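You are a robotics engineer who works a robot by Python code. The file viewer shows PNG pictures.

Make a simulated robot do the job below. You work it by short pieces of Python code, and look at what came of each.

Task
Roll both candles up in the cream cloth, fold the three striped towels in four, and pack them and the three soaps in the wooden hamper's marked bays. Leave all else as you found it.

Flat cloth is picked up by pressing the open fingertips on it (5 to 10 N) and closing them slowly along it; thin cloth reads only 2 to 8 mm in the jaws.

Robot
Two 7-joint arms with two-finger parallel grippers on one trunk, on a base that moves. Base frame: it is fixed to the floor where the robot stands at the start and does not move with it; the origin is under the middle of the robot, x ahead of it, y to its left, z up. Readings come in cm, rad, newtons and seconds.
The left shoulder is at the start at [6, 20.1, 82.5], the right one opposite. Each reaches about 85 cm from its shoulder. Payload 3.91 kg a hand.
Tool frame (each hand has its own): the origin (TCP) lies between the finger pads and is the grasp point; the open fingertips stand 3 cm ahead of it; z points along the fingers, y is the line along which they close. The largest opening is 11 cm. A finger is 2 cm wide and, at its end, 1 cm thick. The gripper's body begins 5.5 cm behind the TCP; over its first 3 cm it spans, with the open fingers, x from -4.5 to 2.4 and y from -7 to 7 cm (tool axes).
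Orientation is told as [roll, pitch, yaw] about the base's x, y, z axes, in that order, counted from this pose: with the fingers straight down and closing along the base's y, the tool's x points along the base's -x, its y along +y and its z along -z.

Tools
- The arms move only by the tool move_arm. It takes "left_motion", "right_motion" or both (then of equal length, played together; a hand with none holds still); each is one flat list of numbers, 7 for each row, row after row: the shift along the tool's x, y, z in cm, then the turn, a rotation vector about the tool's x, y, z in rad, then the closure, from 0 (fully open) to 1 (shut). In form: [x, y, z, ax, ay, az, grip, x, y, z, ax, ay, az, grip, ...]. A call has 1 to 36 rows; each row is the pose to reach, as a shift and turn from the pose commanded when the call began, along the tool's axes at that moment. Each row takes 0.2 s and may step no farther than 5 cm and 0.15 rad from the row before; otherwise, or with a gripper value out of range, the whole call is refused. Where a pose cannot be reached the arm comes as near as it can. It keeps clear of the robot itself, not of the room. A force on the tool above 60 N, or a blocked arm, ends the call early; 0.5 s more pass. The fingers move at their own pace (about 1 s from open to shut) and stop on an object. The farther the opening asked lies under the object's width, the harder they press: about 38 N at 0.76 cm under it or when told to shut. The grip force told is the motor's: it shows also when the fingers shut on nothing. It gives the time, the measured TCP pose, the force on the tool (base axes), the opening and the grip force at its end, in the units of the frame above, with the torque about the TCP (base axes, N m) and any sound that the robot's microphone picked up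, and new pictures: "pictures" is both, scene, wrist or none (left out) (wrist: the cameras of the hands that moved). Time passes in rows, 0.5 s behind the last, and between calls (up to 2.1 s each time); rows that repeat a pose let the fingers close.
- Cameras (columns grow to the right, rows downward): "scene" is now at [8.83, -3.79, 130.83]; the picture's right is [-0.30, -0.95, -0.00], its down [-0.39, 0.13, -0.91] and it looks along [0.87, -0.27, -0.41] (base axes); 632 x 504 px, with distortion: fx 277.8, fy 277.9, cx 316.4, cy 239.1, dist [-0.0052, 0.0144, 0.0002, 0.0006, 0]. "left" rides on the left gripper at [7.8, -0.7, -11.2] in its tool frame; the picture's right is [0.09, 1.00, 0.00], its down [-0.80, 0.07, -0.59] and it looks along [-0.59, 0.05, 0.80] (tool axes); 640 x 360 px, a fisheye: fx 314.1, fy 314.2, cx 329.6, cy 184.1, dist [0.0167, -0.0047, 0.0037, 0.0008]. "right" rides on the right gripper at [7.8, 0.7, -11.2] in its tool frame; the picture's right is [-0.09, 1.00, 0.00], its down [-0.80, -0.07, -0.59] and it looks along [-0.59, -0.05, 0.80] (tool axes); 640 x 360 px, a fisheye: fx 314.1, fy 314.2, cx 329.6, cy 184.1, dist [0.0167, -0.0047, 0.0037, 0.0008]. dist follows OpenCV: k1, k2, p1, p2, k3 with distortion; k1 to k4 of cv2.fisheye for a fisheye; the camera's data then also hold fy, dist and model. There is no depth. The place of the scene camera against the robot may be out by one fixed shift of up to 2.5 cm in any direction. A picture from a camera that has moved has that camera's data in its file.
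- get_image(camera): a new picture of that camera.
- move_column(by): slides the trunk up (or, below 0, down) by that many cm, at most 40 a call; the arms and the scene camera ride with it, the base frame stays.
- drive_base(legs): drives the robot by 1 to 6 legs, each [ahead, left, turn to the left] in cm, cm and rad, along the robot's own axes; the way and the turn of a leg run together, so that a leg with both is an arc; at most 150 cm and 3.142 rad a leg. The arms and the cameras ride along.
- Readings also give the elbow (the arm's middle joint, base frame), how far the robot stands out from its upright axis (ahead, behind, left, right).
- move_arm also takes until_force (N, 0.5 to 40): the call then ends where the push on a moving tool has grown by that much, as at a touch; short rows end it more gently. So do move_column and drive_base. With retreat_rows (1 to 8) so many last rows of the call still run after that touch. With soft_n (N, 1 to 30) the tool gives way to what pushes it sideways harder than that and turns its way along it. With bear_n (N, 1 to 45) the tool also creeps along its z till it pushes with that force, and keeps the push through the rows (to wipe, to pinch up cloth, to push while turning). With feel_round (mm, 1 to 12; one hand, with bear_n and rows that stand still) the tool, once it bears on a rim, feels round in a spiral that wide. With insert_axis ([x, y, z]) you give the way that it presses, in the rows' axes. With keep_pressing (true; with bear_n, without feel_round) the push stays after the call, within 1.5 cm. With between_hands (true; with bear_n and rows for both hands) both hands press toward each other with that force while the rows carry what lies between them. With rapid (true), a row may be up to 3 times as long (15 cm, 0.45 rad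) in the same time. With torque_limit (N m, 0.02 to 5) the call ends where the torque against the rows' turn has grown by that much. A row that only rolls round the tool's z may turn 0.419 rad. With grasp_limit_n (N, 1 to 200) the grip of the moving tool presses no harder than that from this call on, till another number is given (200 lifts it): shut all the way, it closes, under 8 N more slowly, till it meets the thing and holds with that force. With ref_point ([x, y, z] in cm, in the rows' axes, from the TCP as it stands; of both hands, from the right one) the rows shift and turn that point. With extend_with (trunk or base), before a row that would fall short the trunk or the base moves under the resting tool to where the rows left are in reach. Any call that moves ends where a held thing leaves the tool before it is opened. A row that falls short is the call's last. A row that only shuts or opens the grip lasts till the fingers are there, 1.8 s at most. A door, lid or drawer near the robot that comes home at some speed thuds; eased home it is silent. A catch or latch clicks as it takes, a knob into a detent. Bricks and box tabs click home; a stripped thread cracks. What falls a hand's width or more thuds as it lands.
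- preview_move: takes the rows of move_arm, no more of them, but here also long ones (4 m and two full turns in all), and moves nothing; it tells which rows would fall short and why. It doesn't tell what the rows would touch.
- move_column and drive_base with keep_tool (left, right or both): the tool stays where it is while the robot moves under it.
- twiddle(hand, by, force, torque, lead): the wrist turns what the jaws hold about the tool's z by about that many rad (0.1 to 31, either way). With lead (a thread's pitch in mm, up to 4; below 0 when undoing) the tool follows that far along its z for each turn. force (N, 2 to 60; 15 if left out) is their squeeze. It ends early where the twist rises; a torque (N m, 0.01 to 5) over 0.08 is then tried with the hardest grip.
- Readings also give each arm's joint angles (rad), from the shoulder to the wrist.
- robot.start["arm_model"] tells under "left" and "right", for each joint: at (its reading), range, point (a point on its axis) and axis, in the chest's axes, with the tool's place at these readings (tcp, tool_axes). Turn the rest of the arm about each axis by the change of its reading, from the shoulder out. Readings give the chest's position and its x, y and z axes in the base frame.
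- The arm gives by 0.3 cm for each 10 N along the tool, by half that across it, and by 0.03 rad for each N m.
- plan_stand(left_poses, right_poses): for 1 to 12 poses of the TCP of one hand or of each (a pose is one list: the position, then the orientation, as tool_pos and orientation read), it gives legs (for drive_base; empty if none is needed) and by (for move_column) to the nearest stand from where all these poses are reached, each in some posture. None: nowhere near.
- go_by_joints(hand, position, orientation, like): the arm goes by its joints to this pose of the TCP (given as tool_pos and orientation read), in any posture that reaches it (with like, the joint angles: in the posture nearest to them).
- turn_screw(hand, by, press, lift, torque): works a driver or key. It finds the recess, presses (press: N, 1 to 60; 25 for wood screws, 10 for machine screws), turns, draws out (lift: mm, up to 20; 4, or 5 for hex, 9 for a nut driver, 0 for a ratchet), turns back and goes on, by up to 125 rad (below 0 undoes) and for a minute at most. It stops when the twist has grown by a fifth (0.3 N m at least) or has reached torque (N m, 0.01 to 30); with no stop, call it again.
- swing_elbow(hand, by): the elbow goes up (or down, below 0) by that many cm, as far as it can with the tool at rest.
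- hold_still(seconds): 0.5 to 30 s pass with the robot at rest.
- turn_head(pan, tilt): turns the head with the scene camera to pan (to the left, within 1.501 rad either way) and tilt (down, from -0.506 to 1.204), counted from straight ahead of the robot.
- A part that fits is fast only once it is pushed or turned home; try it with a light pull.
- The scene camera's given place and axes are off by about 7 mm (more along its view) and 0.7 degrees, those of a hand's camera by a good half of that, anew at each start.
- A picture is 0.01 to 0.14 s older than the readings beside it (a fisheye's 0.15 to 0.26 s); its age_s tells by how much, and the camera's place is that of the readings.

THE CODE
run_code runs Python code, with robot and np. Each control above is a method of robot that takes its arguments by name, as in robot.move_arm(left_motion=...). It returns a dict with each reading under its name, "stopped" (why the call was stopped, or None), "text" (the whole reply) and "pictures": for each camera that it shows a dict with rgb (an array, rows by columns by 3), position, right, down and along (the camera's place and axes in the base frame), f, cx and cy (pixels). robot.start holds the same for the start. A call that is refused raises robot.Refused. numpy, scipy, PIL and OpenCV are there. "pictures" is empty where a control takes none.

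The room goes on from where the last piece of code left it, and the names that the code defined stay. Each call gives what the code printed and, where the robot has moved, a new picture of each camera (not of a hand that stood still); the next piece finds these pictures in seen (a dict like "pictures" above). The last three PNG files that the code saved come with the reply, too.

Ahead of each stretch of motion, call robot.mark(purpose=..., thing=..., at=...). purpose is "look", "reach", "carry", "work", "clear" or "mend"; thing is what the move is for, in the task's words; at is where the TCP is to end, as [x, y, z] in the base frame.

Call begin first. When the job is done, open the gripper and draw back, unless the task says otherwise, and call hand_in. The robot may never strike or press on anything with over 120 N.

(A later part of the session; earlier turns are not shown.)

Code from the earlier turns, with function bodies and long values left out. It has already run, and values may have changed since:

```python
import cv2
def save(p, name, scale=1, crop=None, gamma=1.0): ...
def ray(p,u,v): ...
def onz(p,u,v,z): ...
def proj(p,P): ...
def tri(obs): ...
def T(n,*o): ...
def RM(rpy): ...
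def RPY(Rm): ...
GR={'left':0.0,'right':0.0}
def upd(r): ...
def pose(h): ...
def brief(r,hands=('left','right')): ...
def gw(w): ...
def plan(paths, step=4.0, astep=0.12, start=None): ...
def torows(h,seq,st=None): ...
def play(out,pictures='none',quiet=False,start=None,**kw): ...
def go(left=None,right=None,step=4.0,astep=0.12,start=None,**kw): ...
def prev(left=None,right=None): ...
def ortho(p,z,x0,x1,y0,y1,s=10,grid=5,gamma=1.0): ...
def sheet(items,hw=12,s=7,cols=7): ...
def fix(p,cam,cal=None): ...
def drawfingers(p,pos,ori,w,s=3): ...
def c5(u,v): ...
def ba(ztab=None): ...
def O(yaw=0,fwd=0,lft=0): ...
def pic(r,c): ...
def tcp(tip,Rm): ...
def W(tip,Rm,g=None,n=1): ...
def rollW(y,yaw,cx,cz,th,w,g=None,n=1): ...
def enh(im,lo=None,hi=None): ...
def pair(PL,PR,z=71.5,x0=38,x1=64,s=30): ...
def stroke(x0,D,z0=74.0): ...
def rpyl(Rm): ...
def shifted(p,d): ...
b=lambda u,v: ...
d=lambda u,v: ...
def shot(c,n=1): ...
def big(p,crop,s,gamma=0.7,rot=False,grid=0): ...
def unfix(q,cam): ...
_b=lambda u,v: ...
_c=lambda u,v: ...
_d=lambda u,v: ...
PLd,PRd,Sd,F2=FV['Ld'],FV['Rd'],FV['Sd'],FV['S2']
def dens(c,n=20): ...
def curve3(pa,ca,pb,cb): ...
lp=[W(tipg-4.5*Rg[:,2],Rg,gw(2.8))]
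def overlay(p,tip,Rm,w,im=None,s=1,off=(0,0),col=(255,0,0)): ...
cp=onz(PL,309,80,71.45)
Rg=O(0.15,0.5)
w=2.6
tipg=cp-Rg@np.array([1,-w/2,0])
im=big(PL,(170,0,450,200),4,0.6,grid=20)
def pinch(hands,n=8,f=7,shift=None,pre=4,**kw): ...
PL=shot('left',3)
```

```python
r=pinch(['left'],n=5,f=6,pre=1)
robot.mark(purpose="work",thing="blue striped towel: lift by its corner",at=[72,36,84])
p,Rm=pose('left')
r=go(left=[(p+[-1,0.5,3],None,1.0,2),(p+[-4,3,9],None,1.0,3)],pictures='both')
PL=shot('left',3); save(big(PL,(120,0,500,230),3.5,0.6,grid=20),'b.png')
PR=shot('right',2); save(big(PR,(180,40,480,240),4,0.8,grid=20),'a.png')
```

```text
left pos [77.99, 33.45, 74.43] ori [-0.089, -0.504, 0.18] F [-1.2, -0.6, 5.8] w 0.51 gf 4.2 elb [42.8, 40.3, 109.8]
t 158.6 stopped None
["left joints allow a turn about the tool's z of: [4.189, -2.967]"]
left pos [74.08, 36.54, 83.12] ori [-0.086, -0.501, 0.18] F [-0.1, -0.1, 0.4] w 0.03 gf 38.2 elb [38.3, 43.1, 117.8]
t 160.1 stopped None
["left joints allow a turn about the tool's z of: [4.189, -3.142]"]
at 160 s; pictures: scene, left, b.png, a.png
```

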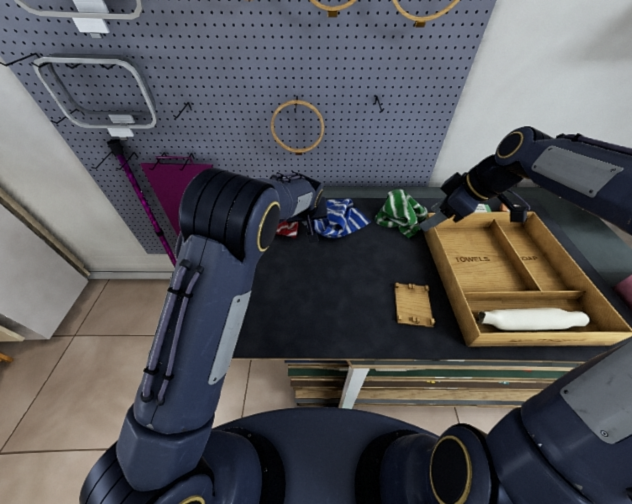

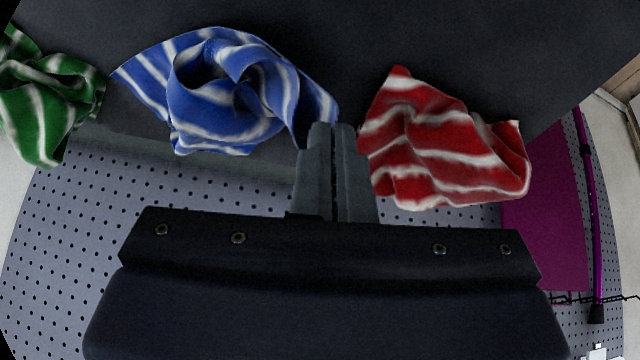

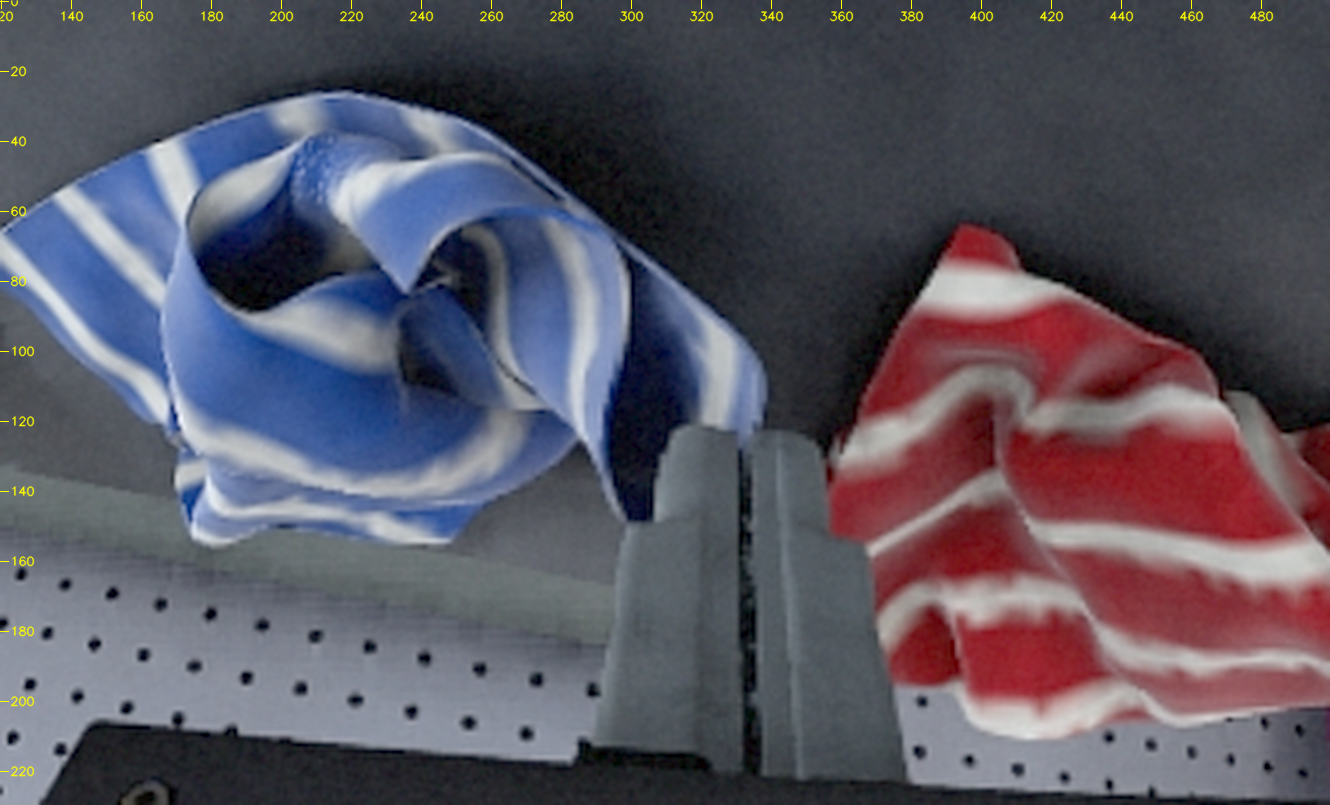

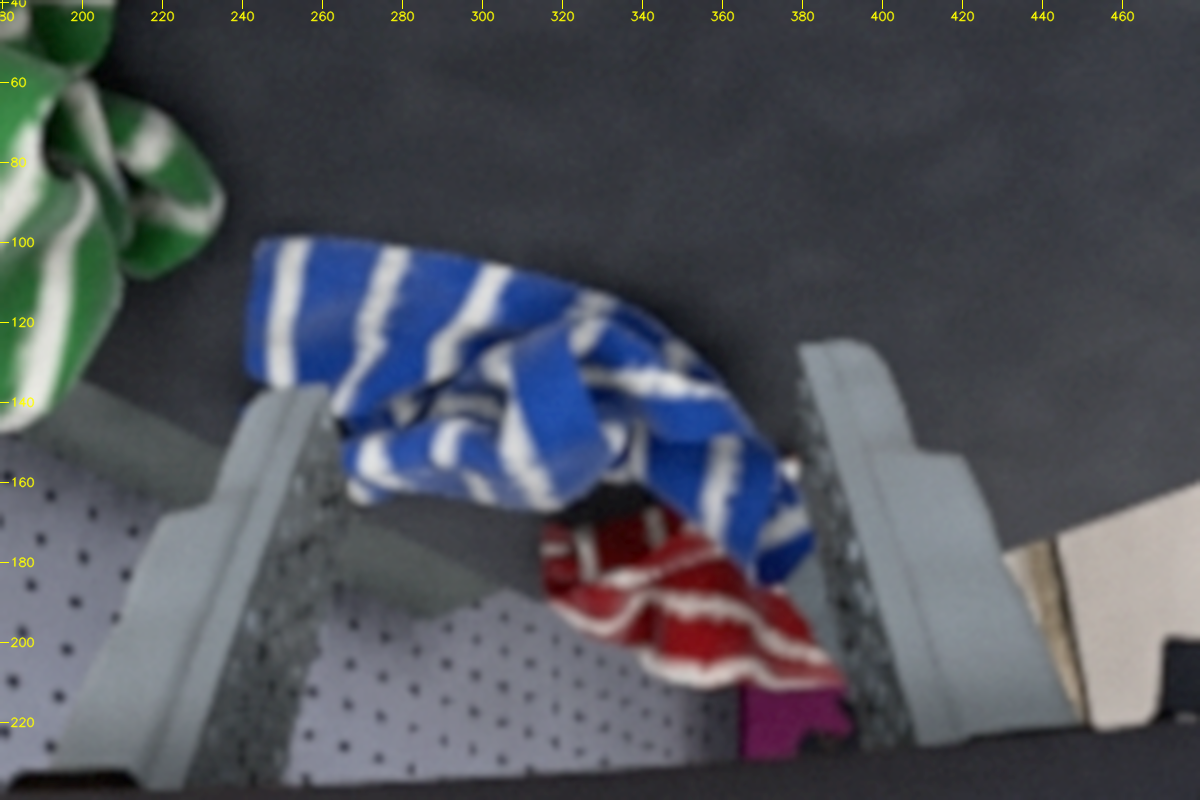

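```python
PL,PR,S=shot('left',6),shot('right',3),shot('scene',4)
save(big(PL,(60,10,260,170),6,0.55,grid=10),'a.png')
save(big(PR,(210,80,330,180),8,0.8,grid=10),'b.png')
save(big(S,(300,185,400,250),10,0.75,grid=10),'c.png')
```

```text
at 160 s; pictures: a.png, b.png, c.png
```

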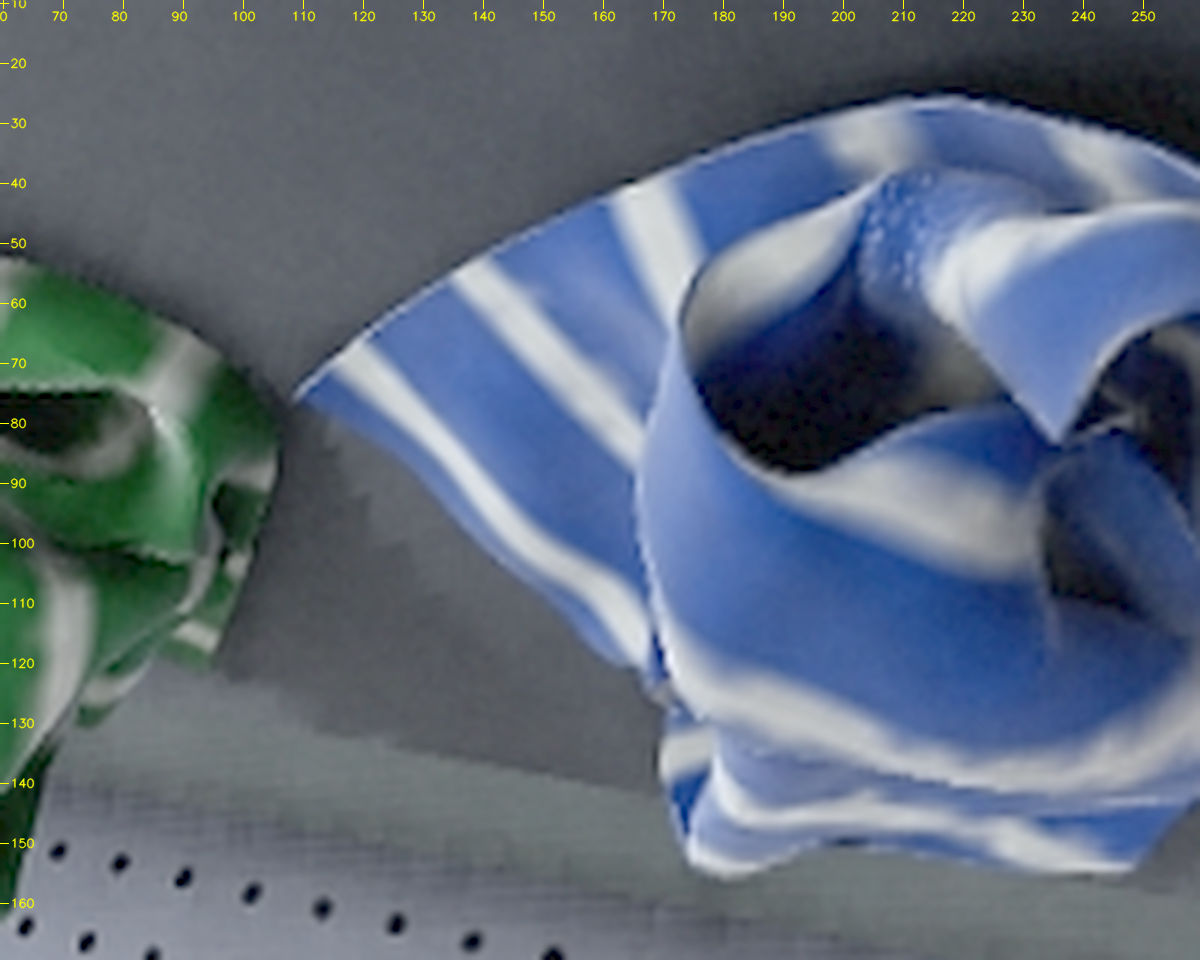

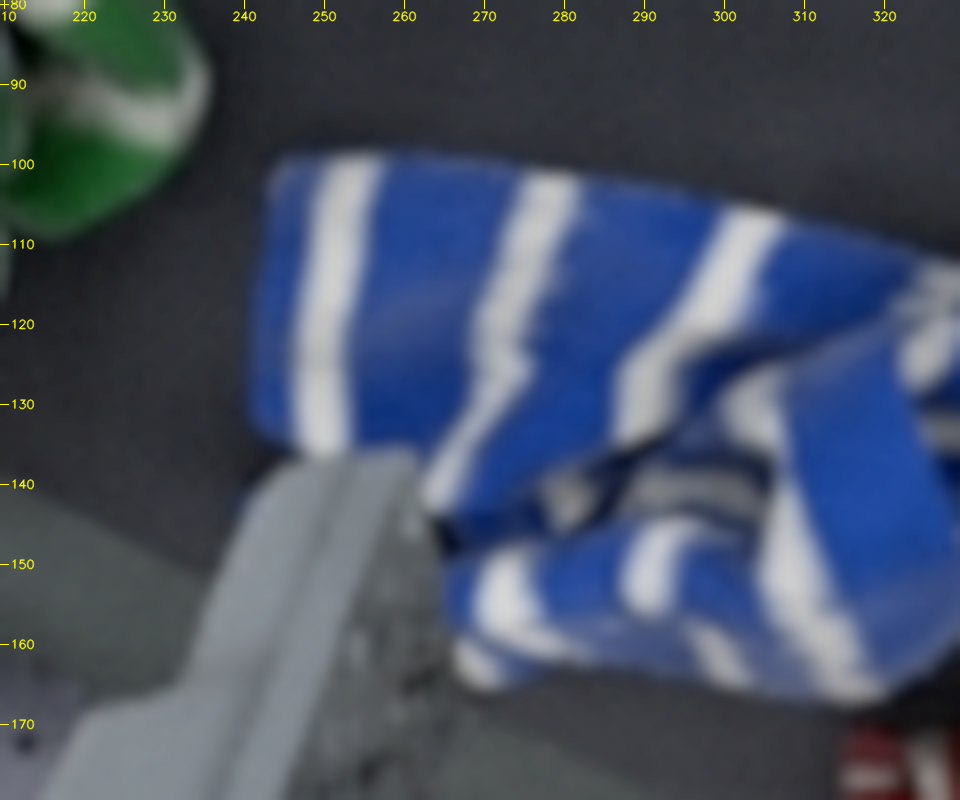

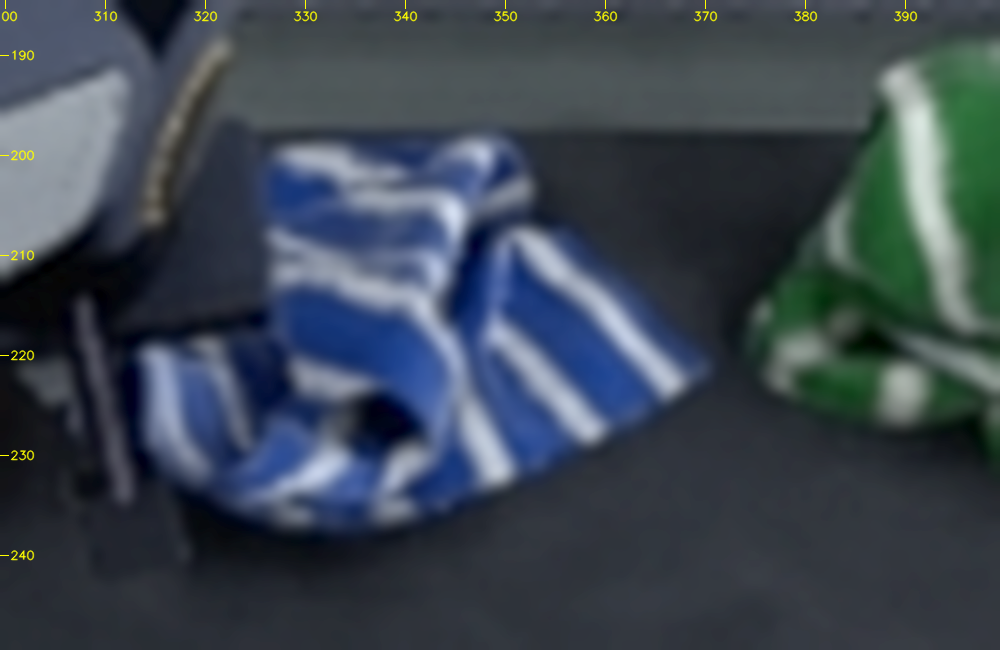

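```python
T('C4',(PL,108,76.5),(PR,244,99),(S,370.5,221))
T('s1',(PL,117.5,68.5),(PR,254,99),(S,366.5,223.5))
T('s2',(PL,138,54),(PR,279,101),(S,358.5,228.5))
T('s3',(PL,166,41),(PR,304.5,106),(S,349,233.5))
T('C2',(PL,236,83),(PR,329,151))
save(np.hstack([ortho(PL,71.4,76,96,10,28,35,1,0.6),ortho(PR,71.4,76,96,10,28,35,1,0.8)]),'a.png')
```

```text
C4 [85.   14.78 71.74] [0.17, 0.18, 0.12]
s1 [84.23 16.11 71.28] [0.16, 0.13, 0.21]
s2 [81.98 19.13 71.08] [0.16, 0.11, 0.17]
s3 [79.86 22.54 71.04] [0.24, 0.07, 0.28]
C2 [80.75 29.64 74.7 ] [0.63, 0.63]
at 160 s; pictures: a.png
```

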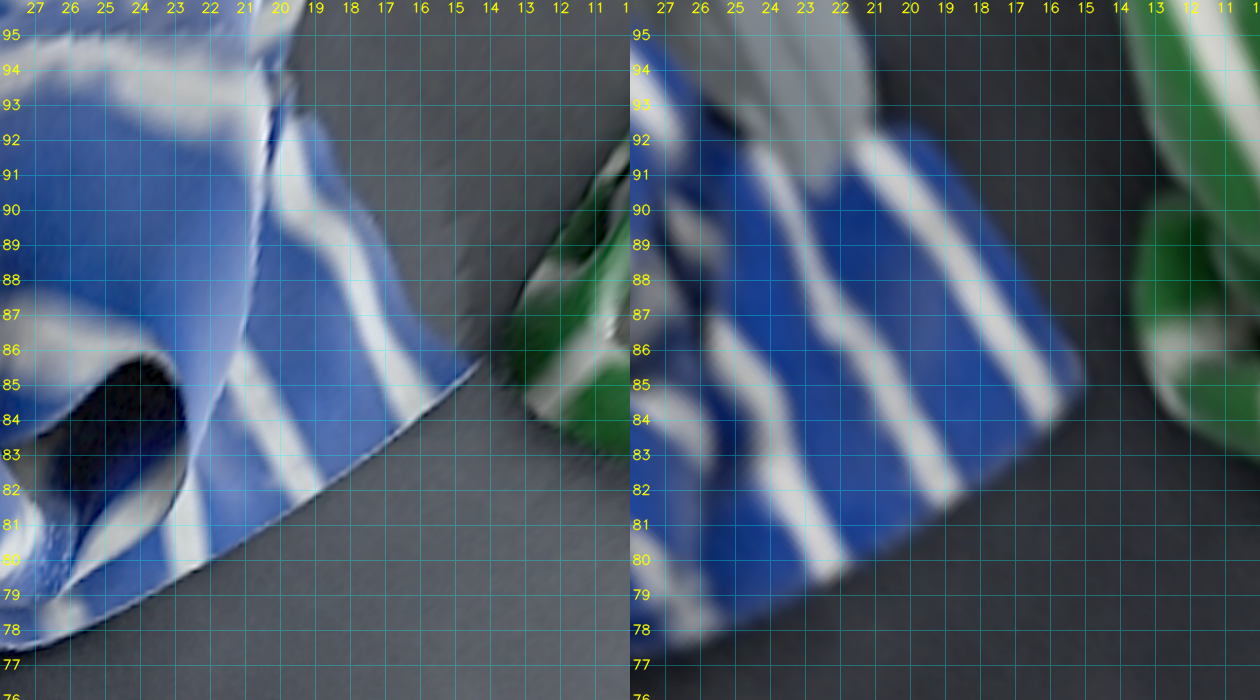

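```python
def OT(yaw,tilt): return RM([0,-tilt,yaw])
def contact_tip(c,Rm): return np.array(c,float)-Rm[:,0]*np.sign(-Rm[2,0])*(1.0 if abs(Rm[2,0])>0.05 else 0)
Rg=OT(0.63,0.42); w=3.4; tipg=contact_tip([85.15,16.68,71.45],Rg)
robot.mark(purpose="reach",thing="blue striped towel's second corner",at=list(tcp(tipg,Rg)))
rp=[W(tipg-4*Rg[:,2],Rg,gw(w))]
p=prev(right=[rp[0][:2],W(tipg,Rg)[:2]])
if 'every row is in reach' in p['text']:
    r=go(right=rp,step=3.5,pictures='wrist')
    PR=shot('right',2)
    im=big(PR,(170,0,450,200),4,0.8,grid=20); save(overlay(PR,tipg,Rg,w,im,4,(170,0)),'a.png')
```

```text
every row is in reach
right pos [83.63, 15.48, 78.3] ori [0.002, -0.417, 0.634] F [0.1, 0.2, -0.3] w 3.43 gf 0.1 elb [46.8, 7.2, 105.4]
t 163.0 stopped None
["right joints allow a turn about the tool's z of: [3.84, -2.443]"]
at 163 s; pictures: scene, right, a.png
```

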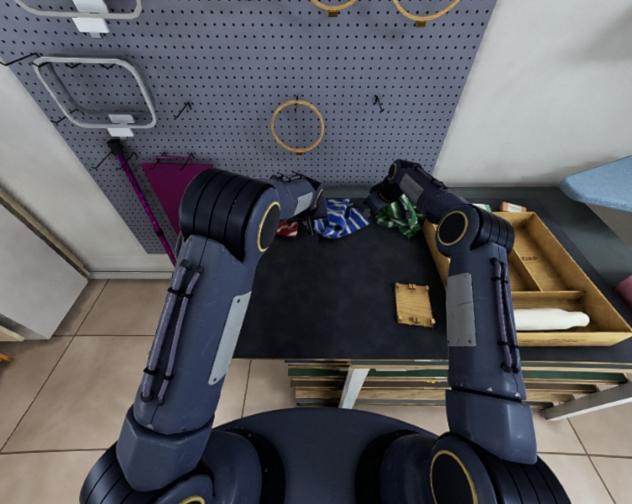

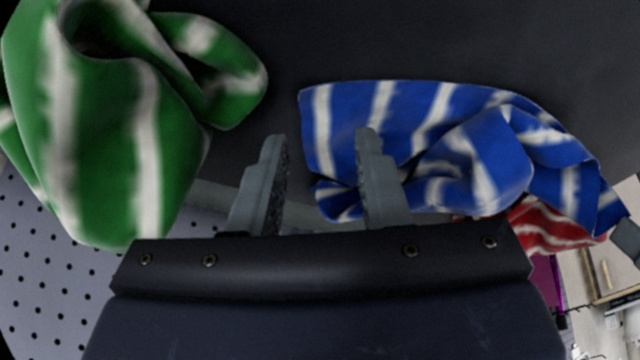

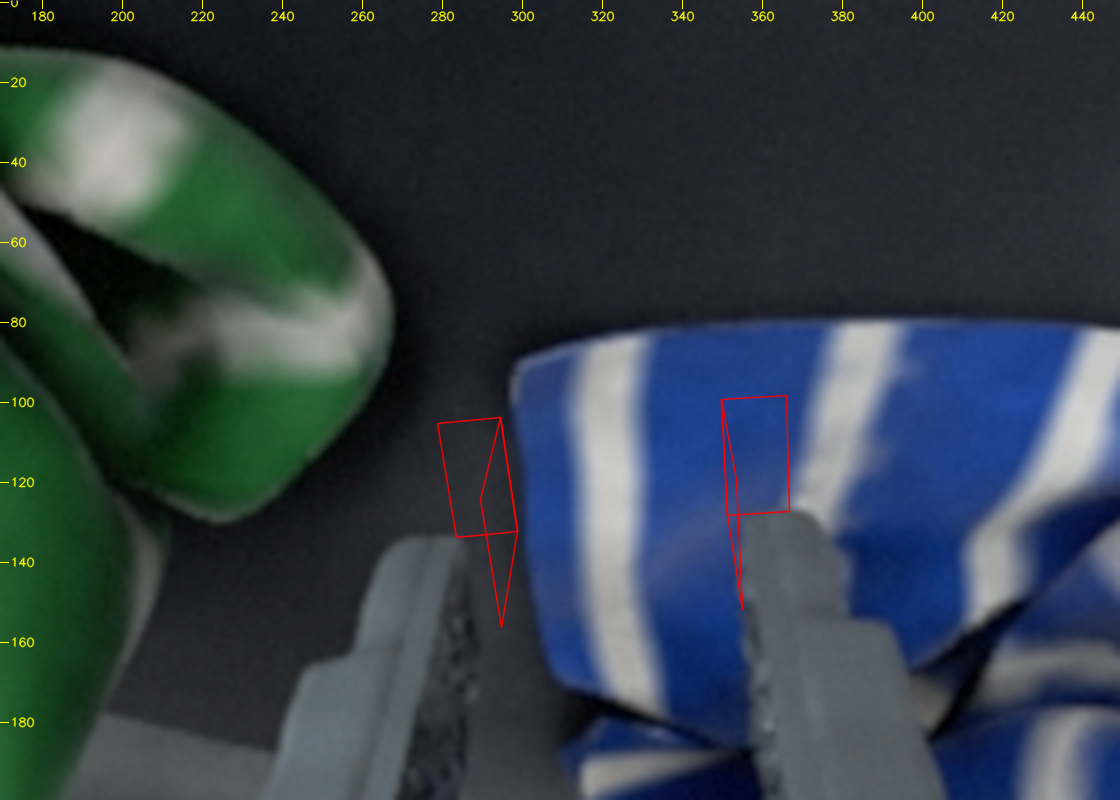

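```python
def pinch(hands,f=6,pre=4,shift=None,**kw):
    a={}
    n=int(np.ceil(max((11*(1-GR[h])-1.4)/0.5 for h in hands)))
    for h in hands:
        p,Rm=pose(h); s=np.zeros(3) if shift is None else np.array(shift[h],float)
        a[h]=[(None,None,None,pre),(p+s*0.8,None,gw(1.4),n),(p+s,None,1.0,1),(None,None,1.0,2)]
    return go(bear_n=f,**a,**kw)
tipg=tipg+np.array([-0.25,-0.18,0])
r=go(right=[W(tipg-0.35*Rg[:,2],Rg,gw(w),3)],quiet=True)
r=pinch(['right'],shift={'right':0.4*Rg[:,1]},pictures='wrist')
```

```text
right pos [84.64, 16.71, 74.58] ori [-0.005, -0.424, 0.628] F [-0.3, -0.7, 6.3] w 0.38 gf 4.3 elb [47.8, 8.51, 102.3]
t 176.8 stopped None
["right joints allow a turn about the tool's z of: [3.84, -2.443]"]
at 177 s; pictures: scene, right
```

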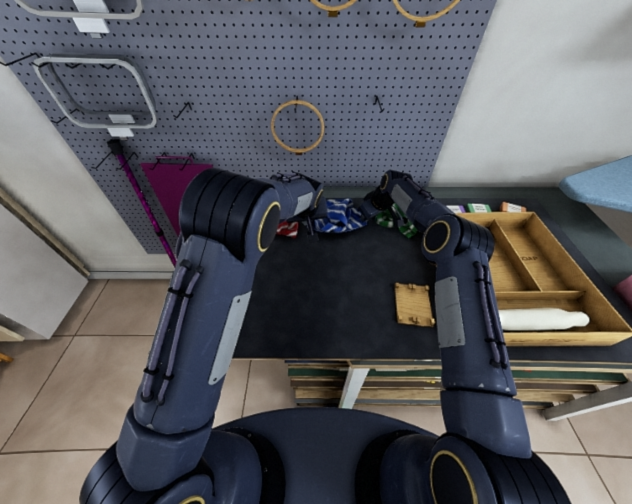

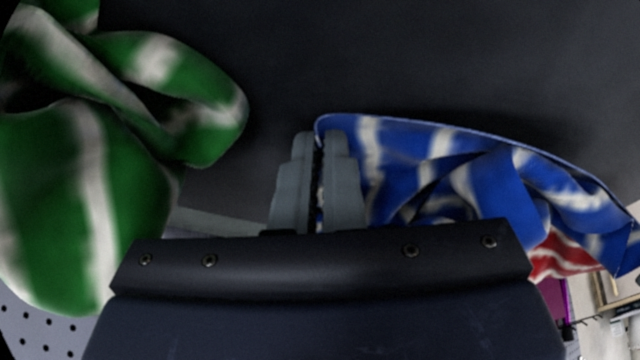

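```python
print(r['text'])
robot.mark(purpose="work",thing="blue striped towel: spread it by two corners",at=[62,21,112])
p,Rm=pose('right')
r=go(right=[(p+[-0.1,0,0.4],None,1.0,2),(p+[-0.6,0,2],None,1.0,2)],pictures='wrist')
```

```text
time: 176.8
left_tool_pos: [74.09, 36.57, 83.11]
left_orientation: [-0.086, -0.501, 0.18]
left_wrist_force: [-0.4, -0.3, 0.3]
left_mean force: [-0.44, -0.23, 0.3]
left_torque: [0.03, -0.02, 0.03]
left_gripper_width: 0.03
left_finger_force: 37.8
left_joint angles: [-0.62, 1.019, -0.504, 1.29, -0.133, 0.527, 0.586]
left_elbow: [38.3, 43.1, 117.8]
right_tool_pos: [84.64, 16.71, 74.58]
right_orientation: [-0.005, -0.424, 0.628]
right_wrist_force: [-0.3, -0.7, 6.3]
right_mean force: [-0.24, -0.61, 6.36]
right_torque: [0.0, -0.01, 0.02]
right_gripper_width: 0.38
right_finger_force: 4.3
right_joint angles: [0.044, 1.339, 0.089, 0.541, -0.206, 0.92, -0.628]
right_elbow: [47.8, 8.51, 102.3]
right joints allow a turn about the tool's z of: [3.84, -2.443]
trunk travel left (down, up): [-39.8, 19.2]
robot x, y, heading: [9.1, 32.3, -0.004]
stands out: [79.0, 29.0, 30.0, 31.0]
chest position: [9.09, 32.48, 95.39]
chest axes: [[1.0, 0.0022, -0.0025], [-0.0022, 1.0, 0.0005], [0.0025, -0.0005, 1.0]]
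head pan, tilt: [0.0, 0.85]
right pos [83.92, 16.73, 76.25] ori [-0.005, -0.424, 0.628] F [-0.1, 0.0, -0.4] w 0.22 gf 38.0 elb [47.2, 8.0, 104.4]
t 178.0 stopped None
["right joints allow a turn about the tool's z of: [3.84, -2.443]"]
at 178 s; pictures: scene, right
```

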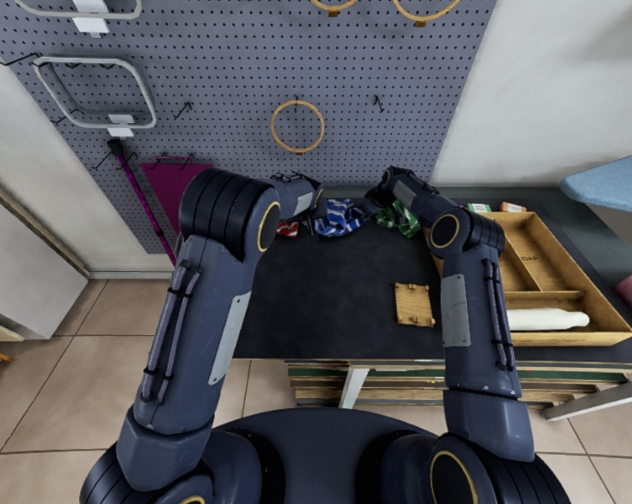

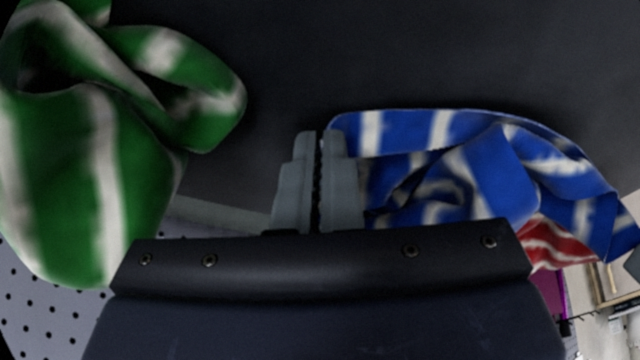

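```python
lp=[W([78,38.5,88],OT(0.15,0.6),1.0),W([73,43,102],OT(0.05,0.75),1.0),W([60,46.5,113],OT(0,0.85),1.0)]
rp=[W([82,16.2,86],OT(0.35,0.55),1.0),W([74,20,102],OT(0.1,0.75),1.0),W([60,23.3,113],OT(0,0.85),1.0)]
p=prev(left=[w[:2] for w in lp],right=[w[:2] for w in rp])
if 'every row is in reach' in p['text']:
    r=go(left=lp,right=rp,step=2.5,pictures='both')
    S=shot('scene',3); save(big(S,(190,100,430,340),4,0.8,grid=20),'a.png')
```

```text
every row is in reach
left pos [57.78, 46.5, 114.99] ori [-0.005, -0.846, 0.0] F [-0.5, -0.2, 0.6] w 0.03 gf 37.6 elb [15.3, 62.3, 127.8]
right pos [57.85, 23.31, 115.02] ori [0.003, -0.843, 0.002] F [0.1, 0.0, -0.7] w 0.22 gf 38.1 elb [17.3, 4.7, 128.2]
t 183.6 stopped None
["left joints allow a turn about the tool's z of: [3.665, -2.269]", "right joints allow a turn about the tool's z of: [2.269, -3.84]"]
at 184 s; pictures: scene, right, left, a.png
```

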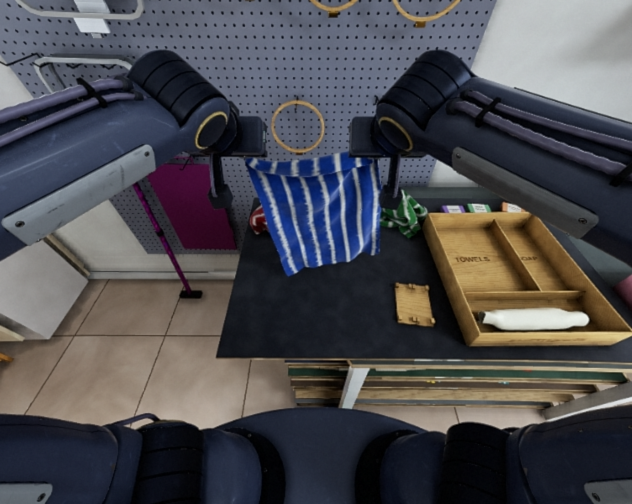

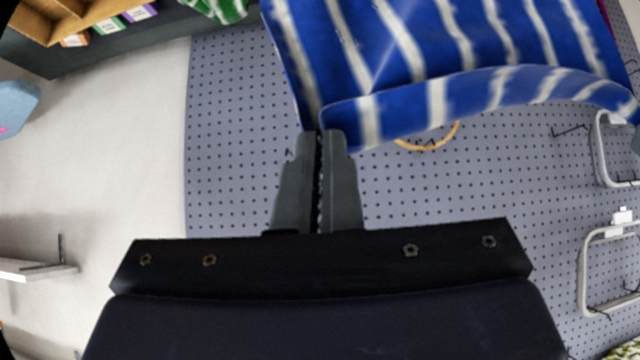

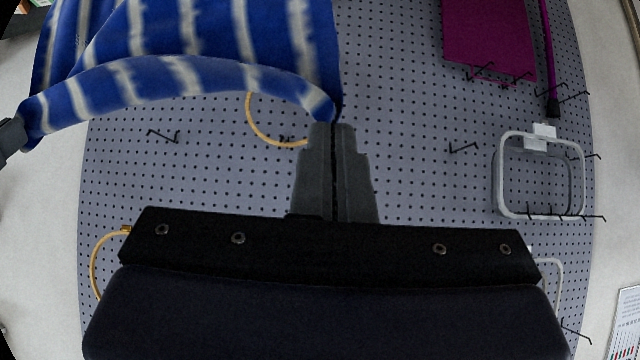

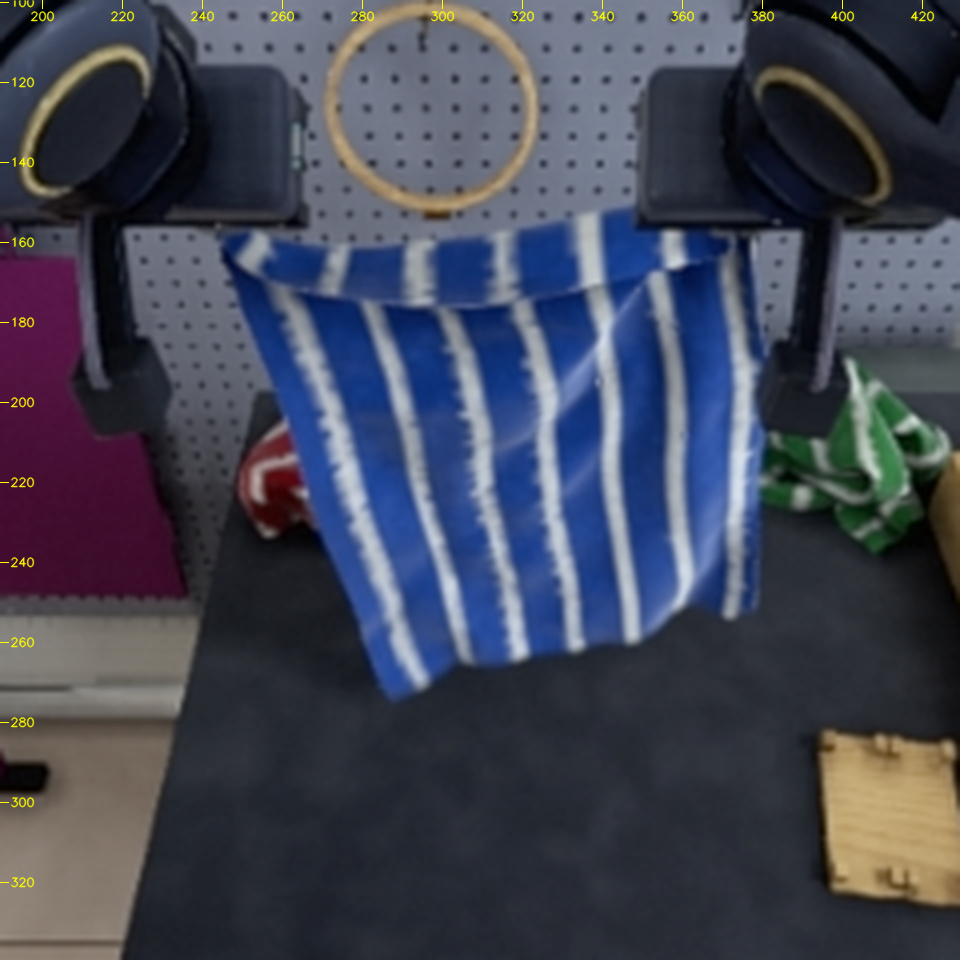

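```python
def onx(p,u,v,x):
    d=ray(p,u,v); o=np.array(p['position']); return o+d*(x-o[0])/d[0]
for x in (59,61,63,65):
    print(x,onx(S,287,275,x),onx(S,379,252,x),onx(S,332,263,x),'top',onx(S,245,160,x),onx(S,315,158,x))
PL,PR=shot('left',4),shot('right',2)
save(big(PL,(0,0,400,180),3.5,0.6,grid=20),'a.png'); save(big(PR,(240,0,640,180),3.5,0.8,grid=20),'b.png')
```

```text
59 [59.   41.8  75.78] [59.   18.07 86.2 ] [59.   29.57 81.48] top [ 59.    46.69 111.91] [ 59.    33.99 112.44]
61 [61.   42.19 72.9 ] [61.   17.38 83.79] [61.   29.4  78.85] top [ 61.    47.3  110.66] [ 61.    34.03 111.21]
63 [63.   42.57 70.01] [63.   16.69 81.37] [63.   29.23 76.23] top [ 63.    47.9  109.41] [ 63.    34.06 109.98]
65 [65.   42.95 67.13] [65.   16.   78.96] [65.   29.06 73.6 ] top [ 65.    48.51 108.16] [ 65.    34.09 108.75]
at 186 s; pictures: a.png, b.png
```

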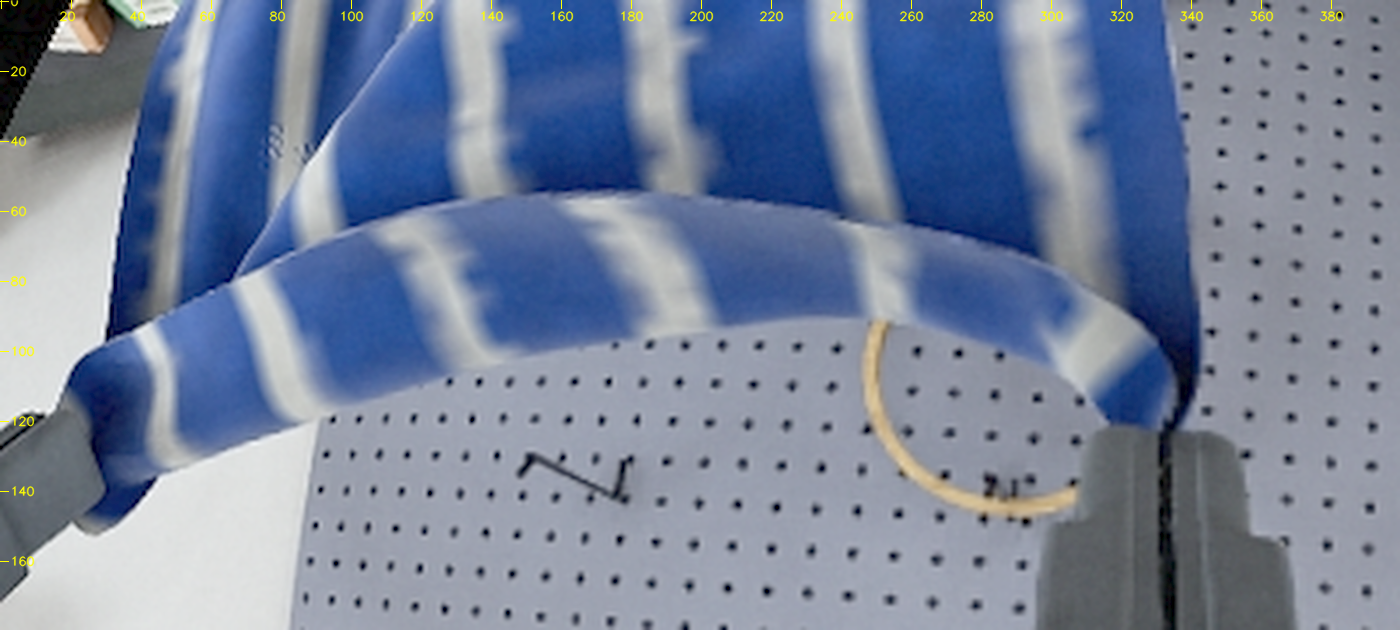

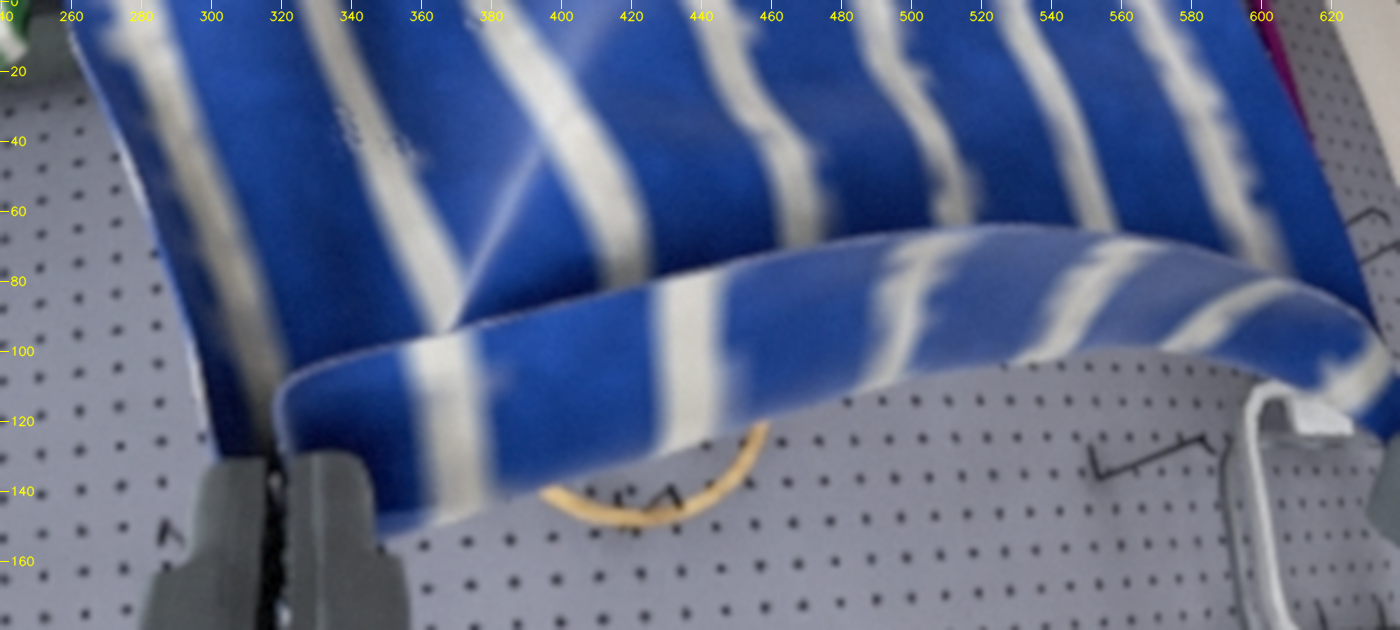

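```python
robot.mark(purpose="work",thing="blue striped towel: lay it out and fold it in half",at=[41,22.8,109])
lp=[W([41,47.2,108.5],OT(0,0.12),1.0,12)]; rp=[W([41,22.8,107.2],OT(0,0.12),1.0,12)]
p=prev(left=[w[:2] for w in lp]+[W([70,47.2,78.5],OT(0,0.2))[:2]],right=[w[:2] for w in rp]+[W([69,22.8,78],OT(0,0.2))[:2]])
if 'every row is in reach' in p['text']:
    r=go(left=lp,right=rp,step=2.5,pictures='both')
    S=shot('scene',3); save(big(S,(150,180,480,440),4,0.8,grid=20),'a.png')
    PL,PR=shot('left',4),shot('right',2)
```

```text
every row is in reach
left pos [40.64, 47.15, 111.54] ori [0.003, -0.12, 0.002] F [0.3, -0.6, 0.0] w 0.03 gf 38.3 elb [14.2, 66.4, 126.3]
right pos [40.67, 22.84, 110.04] ori [0.0, -0.129, -0.002] F [-0.1, 0.5, -0.4] w 0.22 gf 37.8 elb [15.3, 1.5, 127.4]
t 189.5 stopped None
["left joints allow a turn about the tool's z of: [3.665, -2.269]", "right joints allow a turn about the tool's z of: [2.269, -3.665]"]
at 190 s; pictures: scene, right, left, a.png
```

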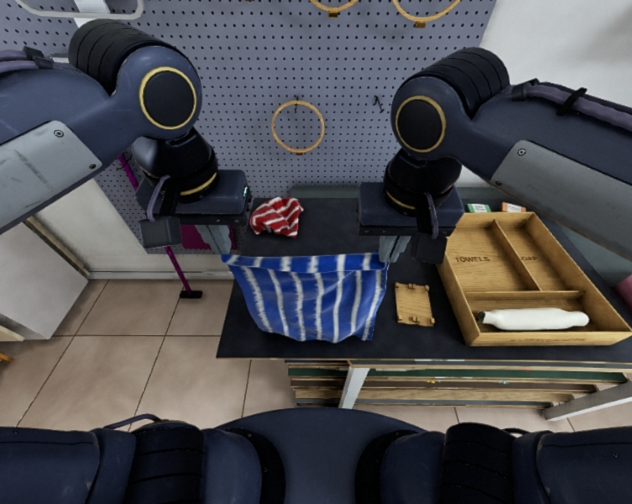

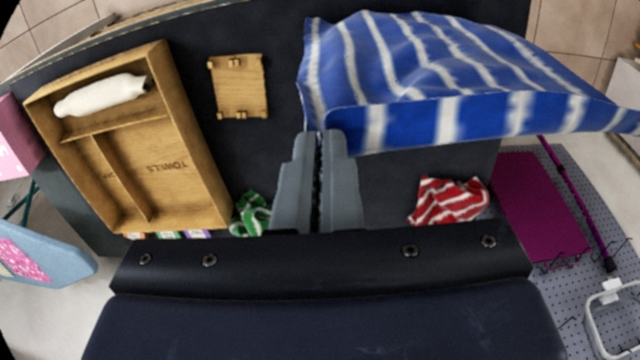

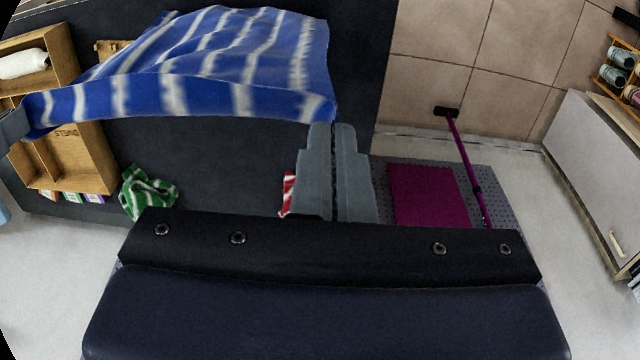

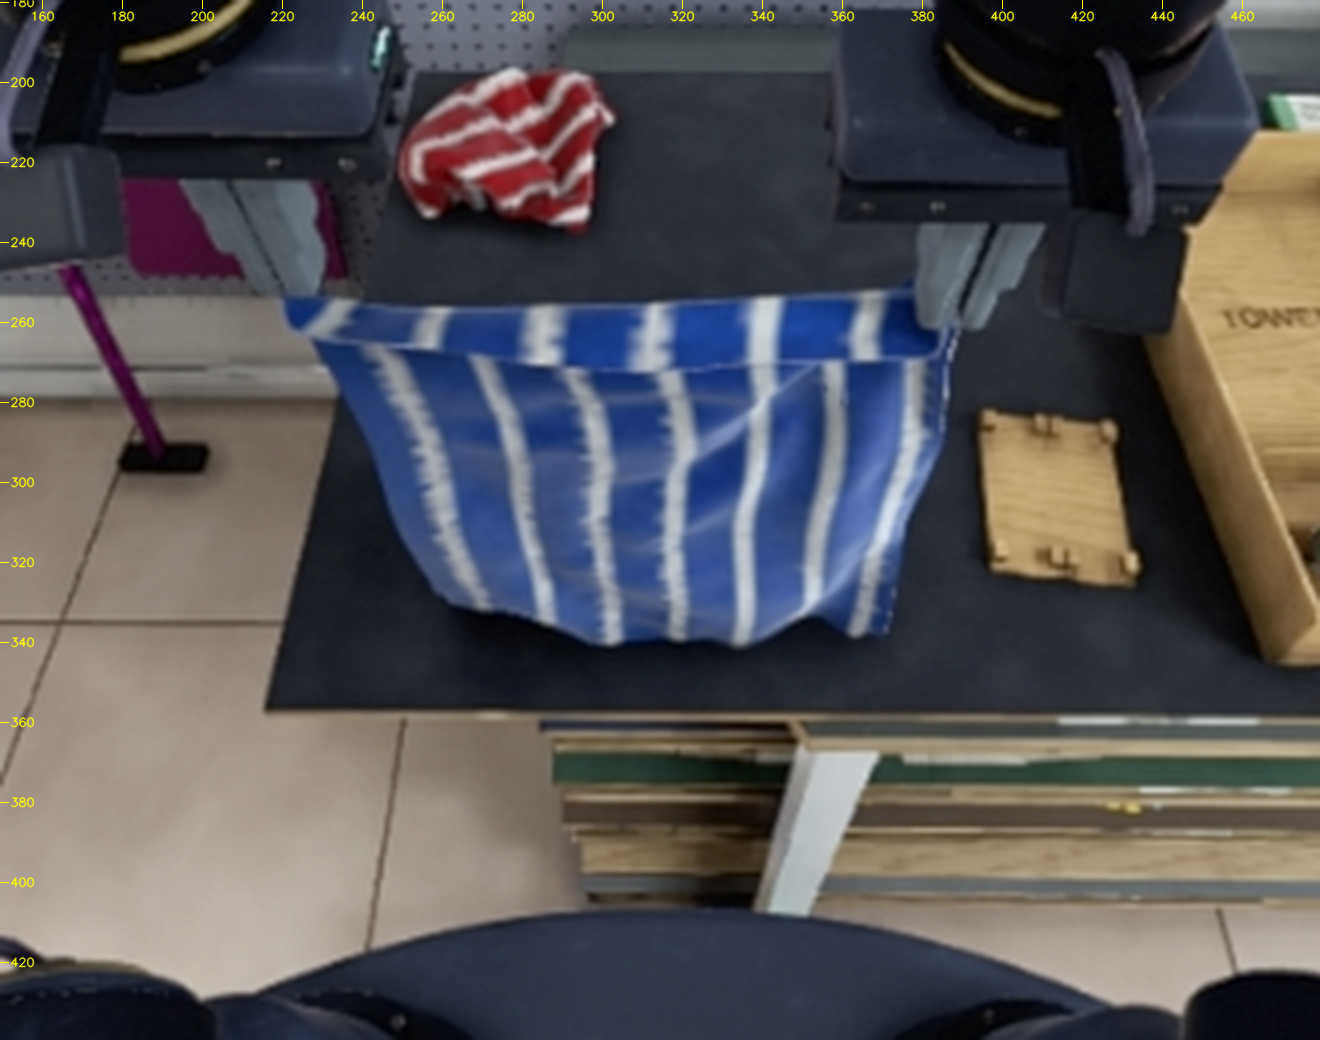

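```python
T('BR',(S,371.5,337.5),(PR,305,17.5))
T('BL',(S,258,328),(PL,327,20))
T('mid bottom',(S,335,341),(PR,364,10))
T('hem edge s4',(S,312,272),(PL,182,74),(PR,521,91))
T('hem top s4',(S,314,255.5),(PL,180,116),(PR,514,135))
save(big(PL,(0,0,400,180),3.5,0.6,grid=20),'a.png'); save(big(PR,(240,0,640,180),3.5,0.8,grid=20),'b.png')
```

```text
BR [41.74 20.37 75.26] [0.03, 0.03]
BL [42.35 46.82 78.57] [0.11, 0.11]
mid bottom [41.89 28.88 72.57] [0.01, 0.01]
hem edge s4 [ 40.46  35.7  102.78] [1.53, 1.01, 0.71]
hem top s4 [ 43.37  35.43 103.67] [1.5, 0.95, 0.75]
at 190 s; pictures: a.png, b.png
```

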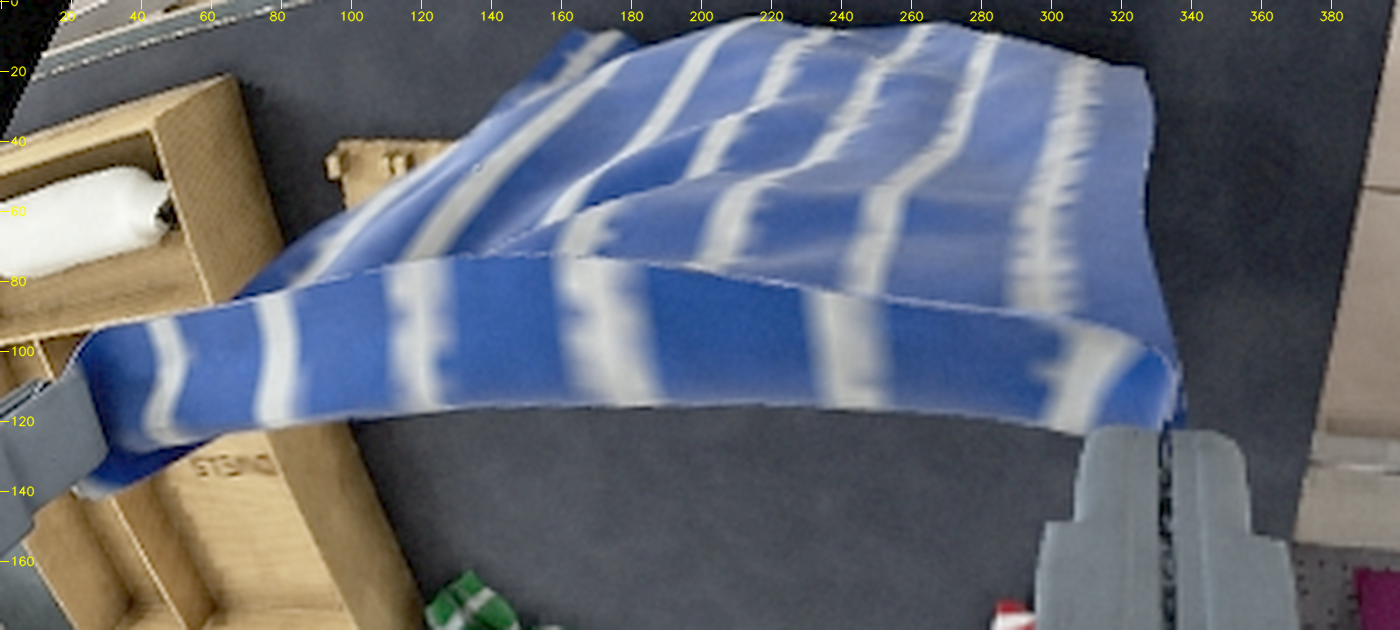

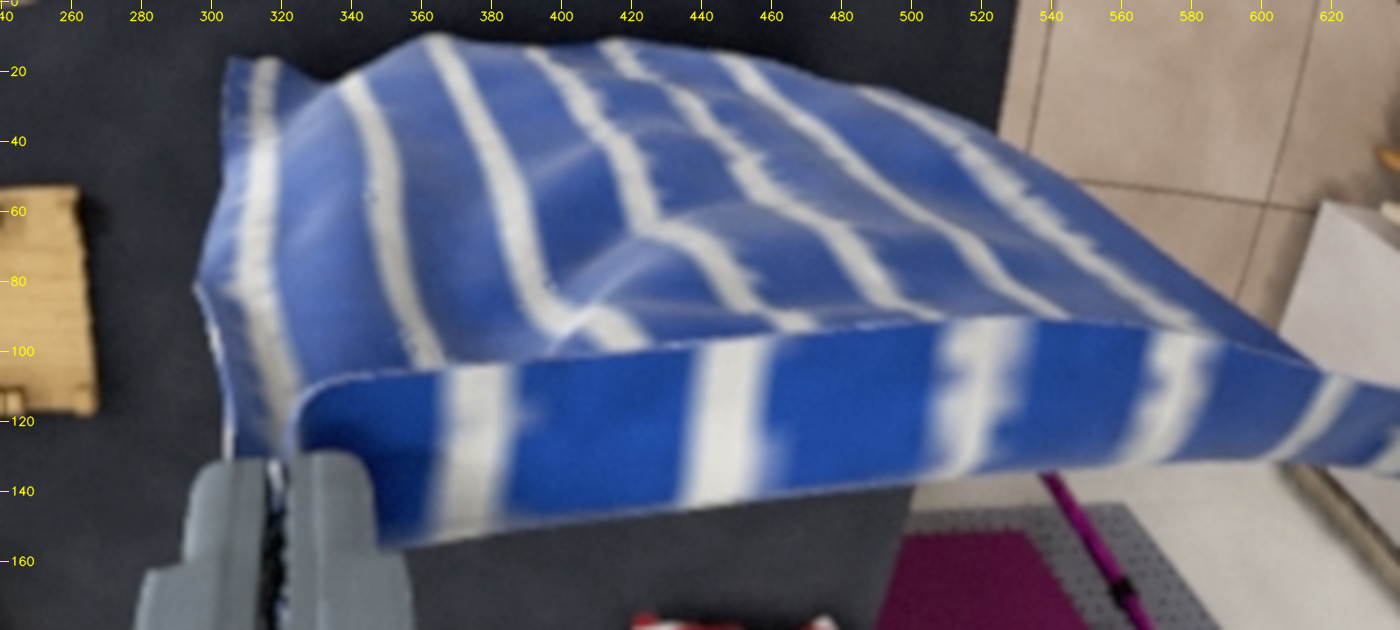

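```python
seq=[(43,104.5,0,-1.2),(48,100,-0.3,-1.1),(56,93,-0.6,-1.0),(65,85,-0.8,-0.8),(73,79.5,-1.0,-0.5)]
lp=[W([x,47.2,z],OT(0,0.15),1.0) for x,z,dx,dz in seq]; rp=[W([x+dx,22.8,z+dz],OT(0,0.15),1.0) for x,z,dx,dz in seq]
p=prev(left=[w[:2] for w in lp],right=[w[:2] for w in rp])
if 'every row is in reach' in p['text']:
    r=go(left=lp,right=rp,step=2.0,pictures='both')
    S=shot('scene',3); save(ortho(S,71.5,34,80,12,60,20,2,0.8),'a.png')
```

```text
every row is in reach
left pos [72.68, 47.22, 82.48] ori [0.005, -0.152, 0.002] F [-0.3, -0.8, -0.3] w 0.03 gf 37.8 elb [41.0, 47.0, 116.0]
right pos [71.42, 22.72, 81.82] ori [-0.002, -0.147, 0.002] F [-0.2, 0.4, -0.5] w 0.22 gf 37.9 elb [41.0, 16.8, 116.5]
t 196.7 stopped None
["left joints allow a turn about the tool's z of: [3.491, -3.316]", "right joints allow a turn about the tool's z of: [3.316, -3.665]"]
at 197 s; pictures: scene, right, left, a.png
```

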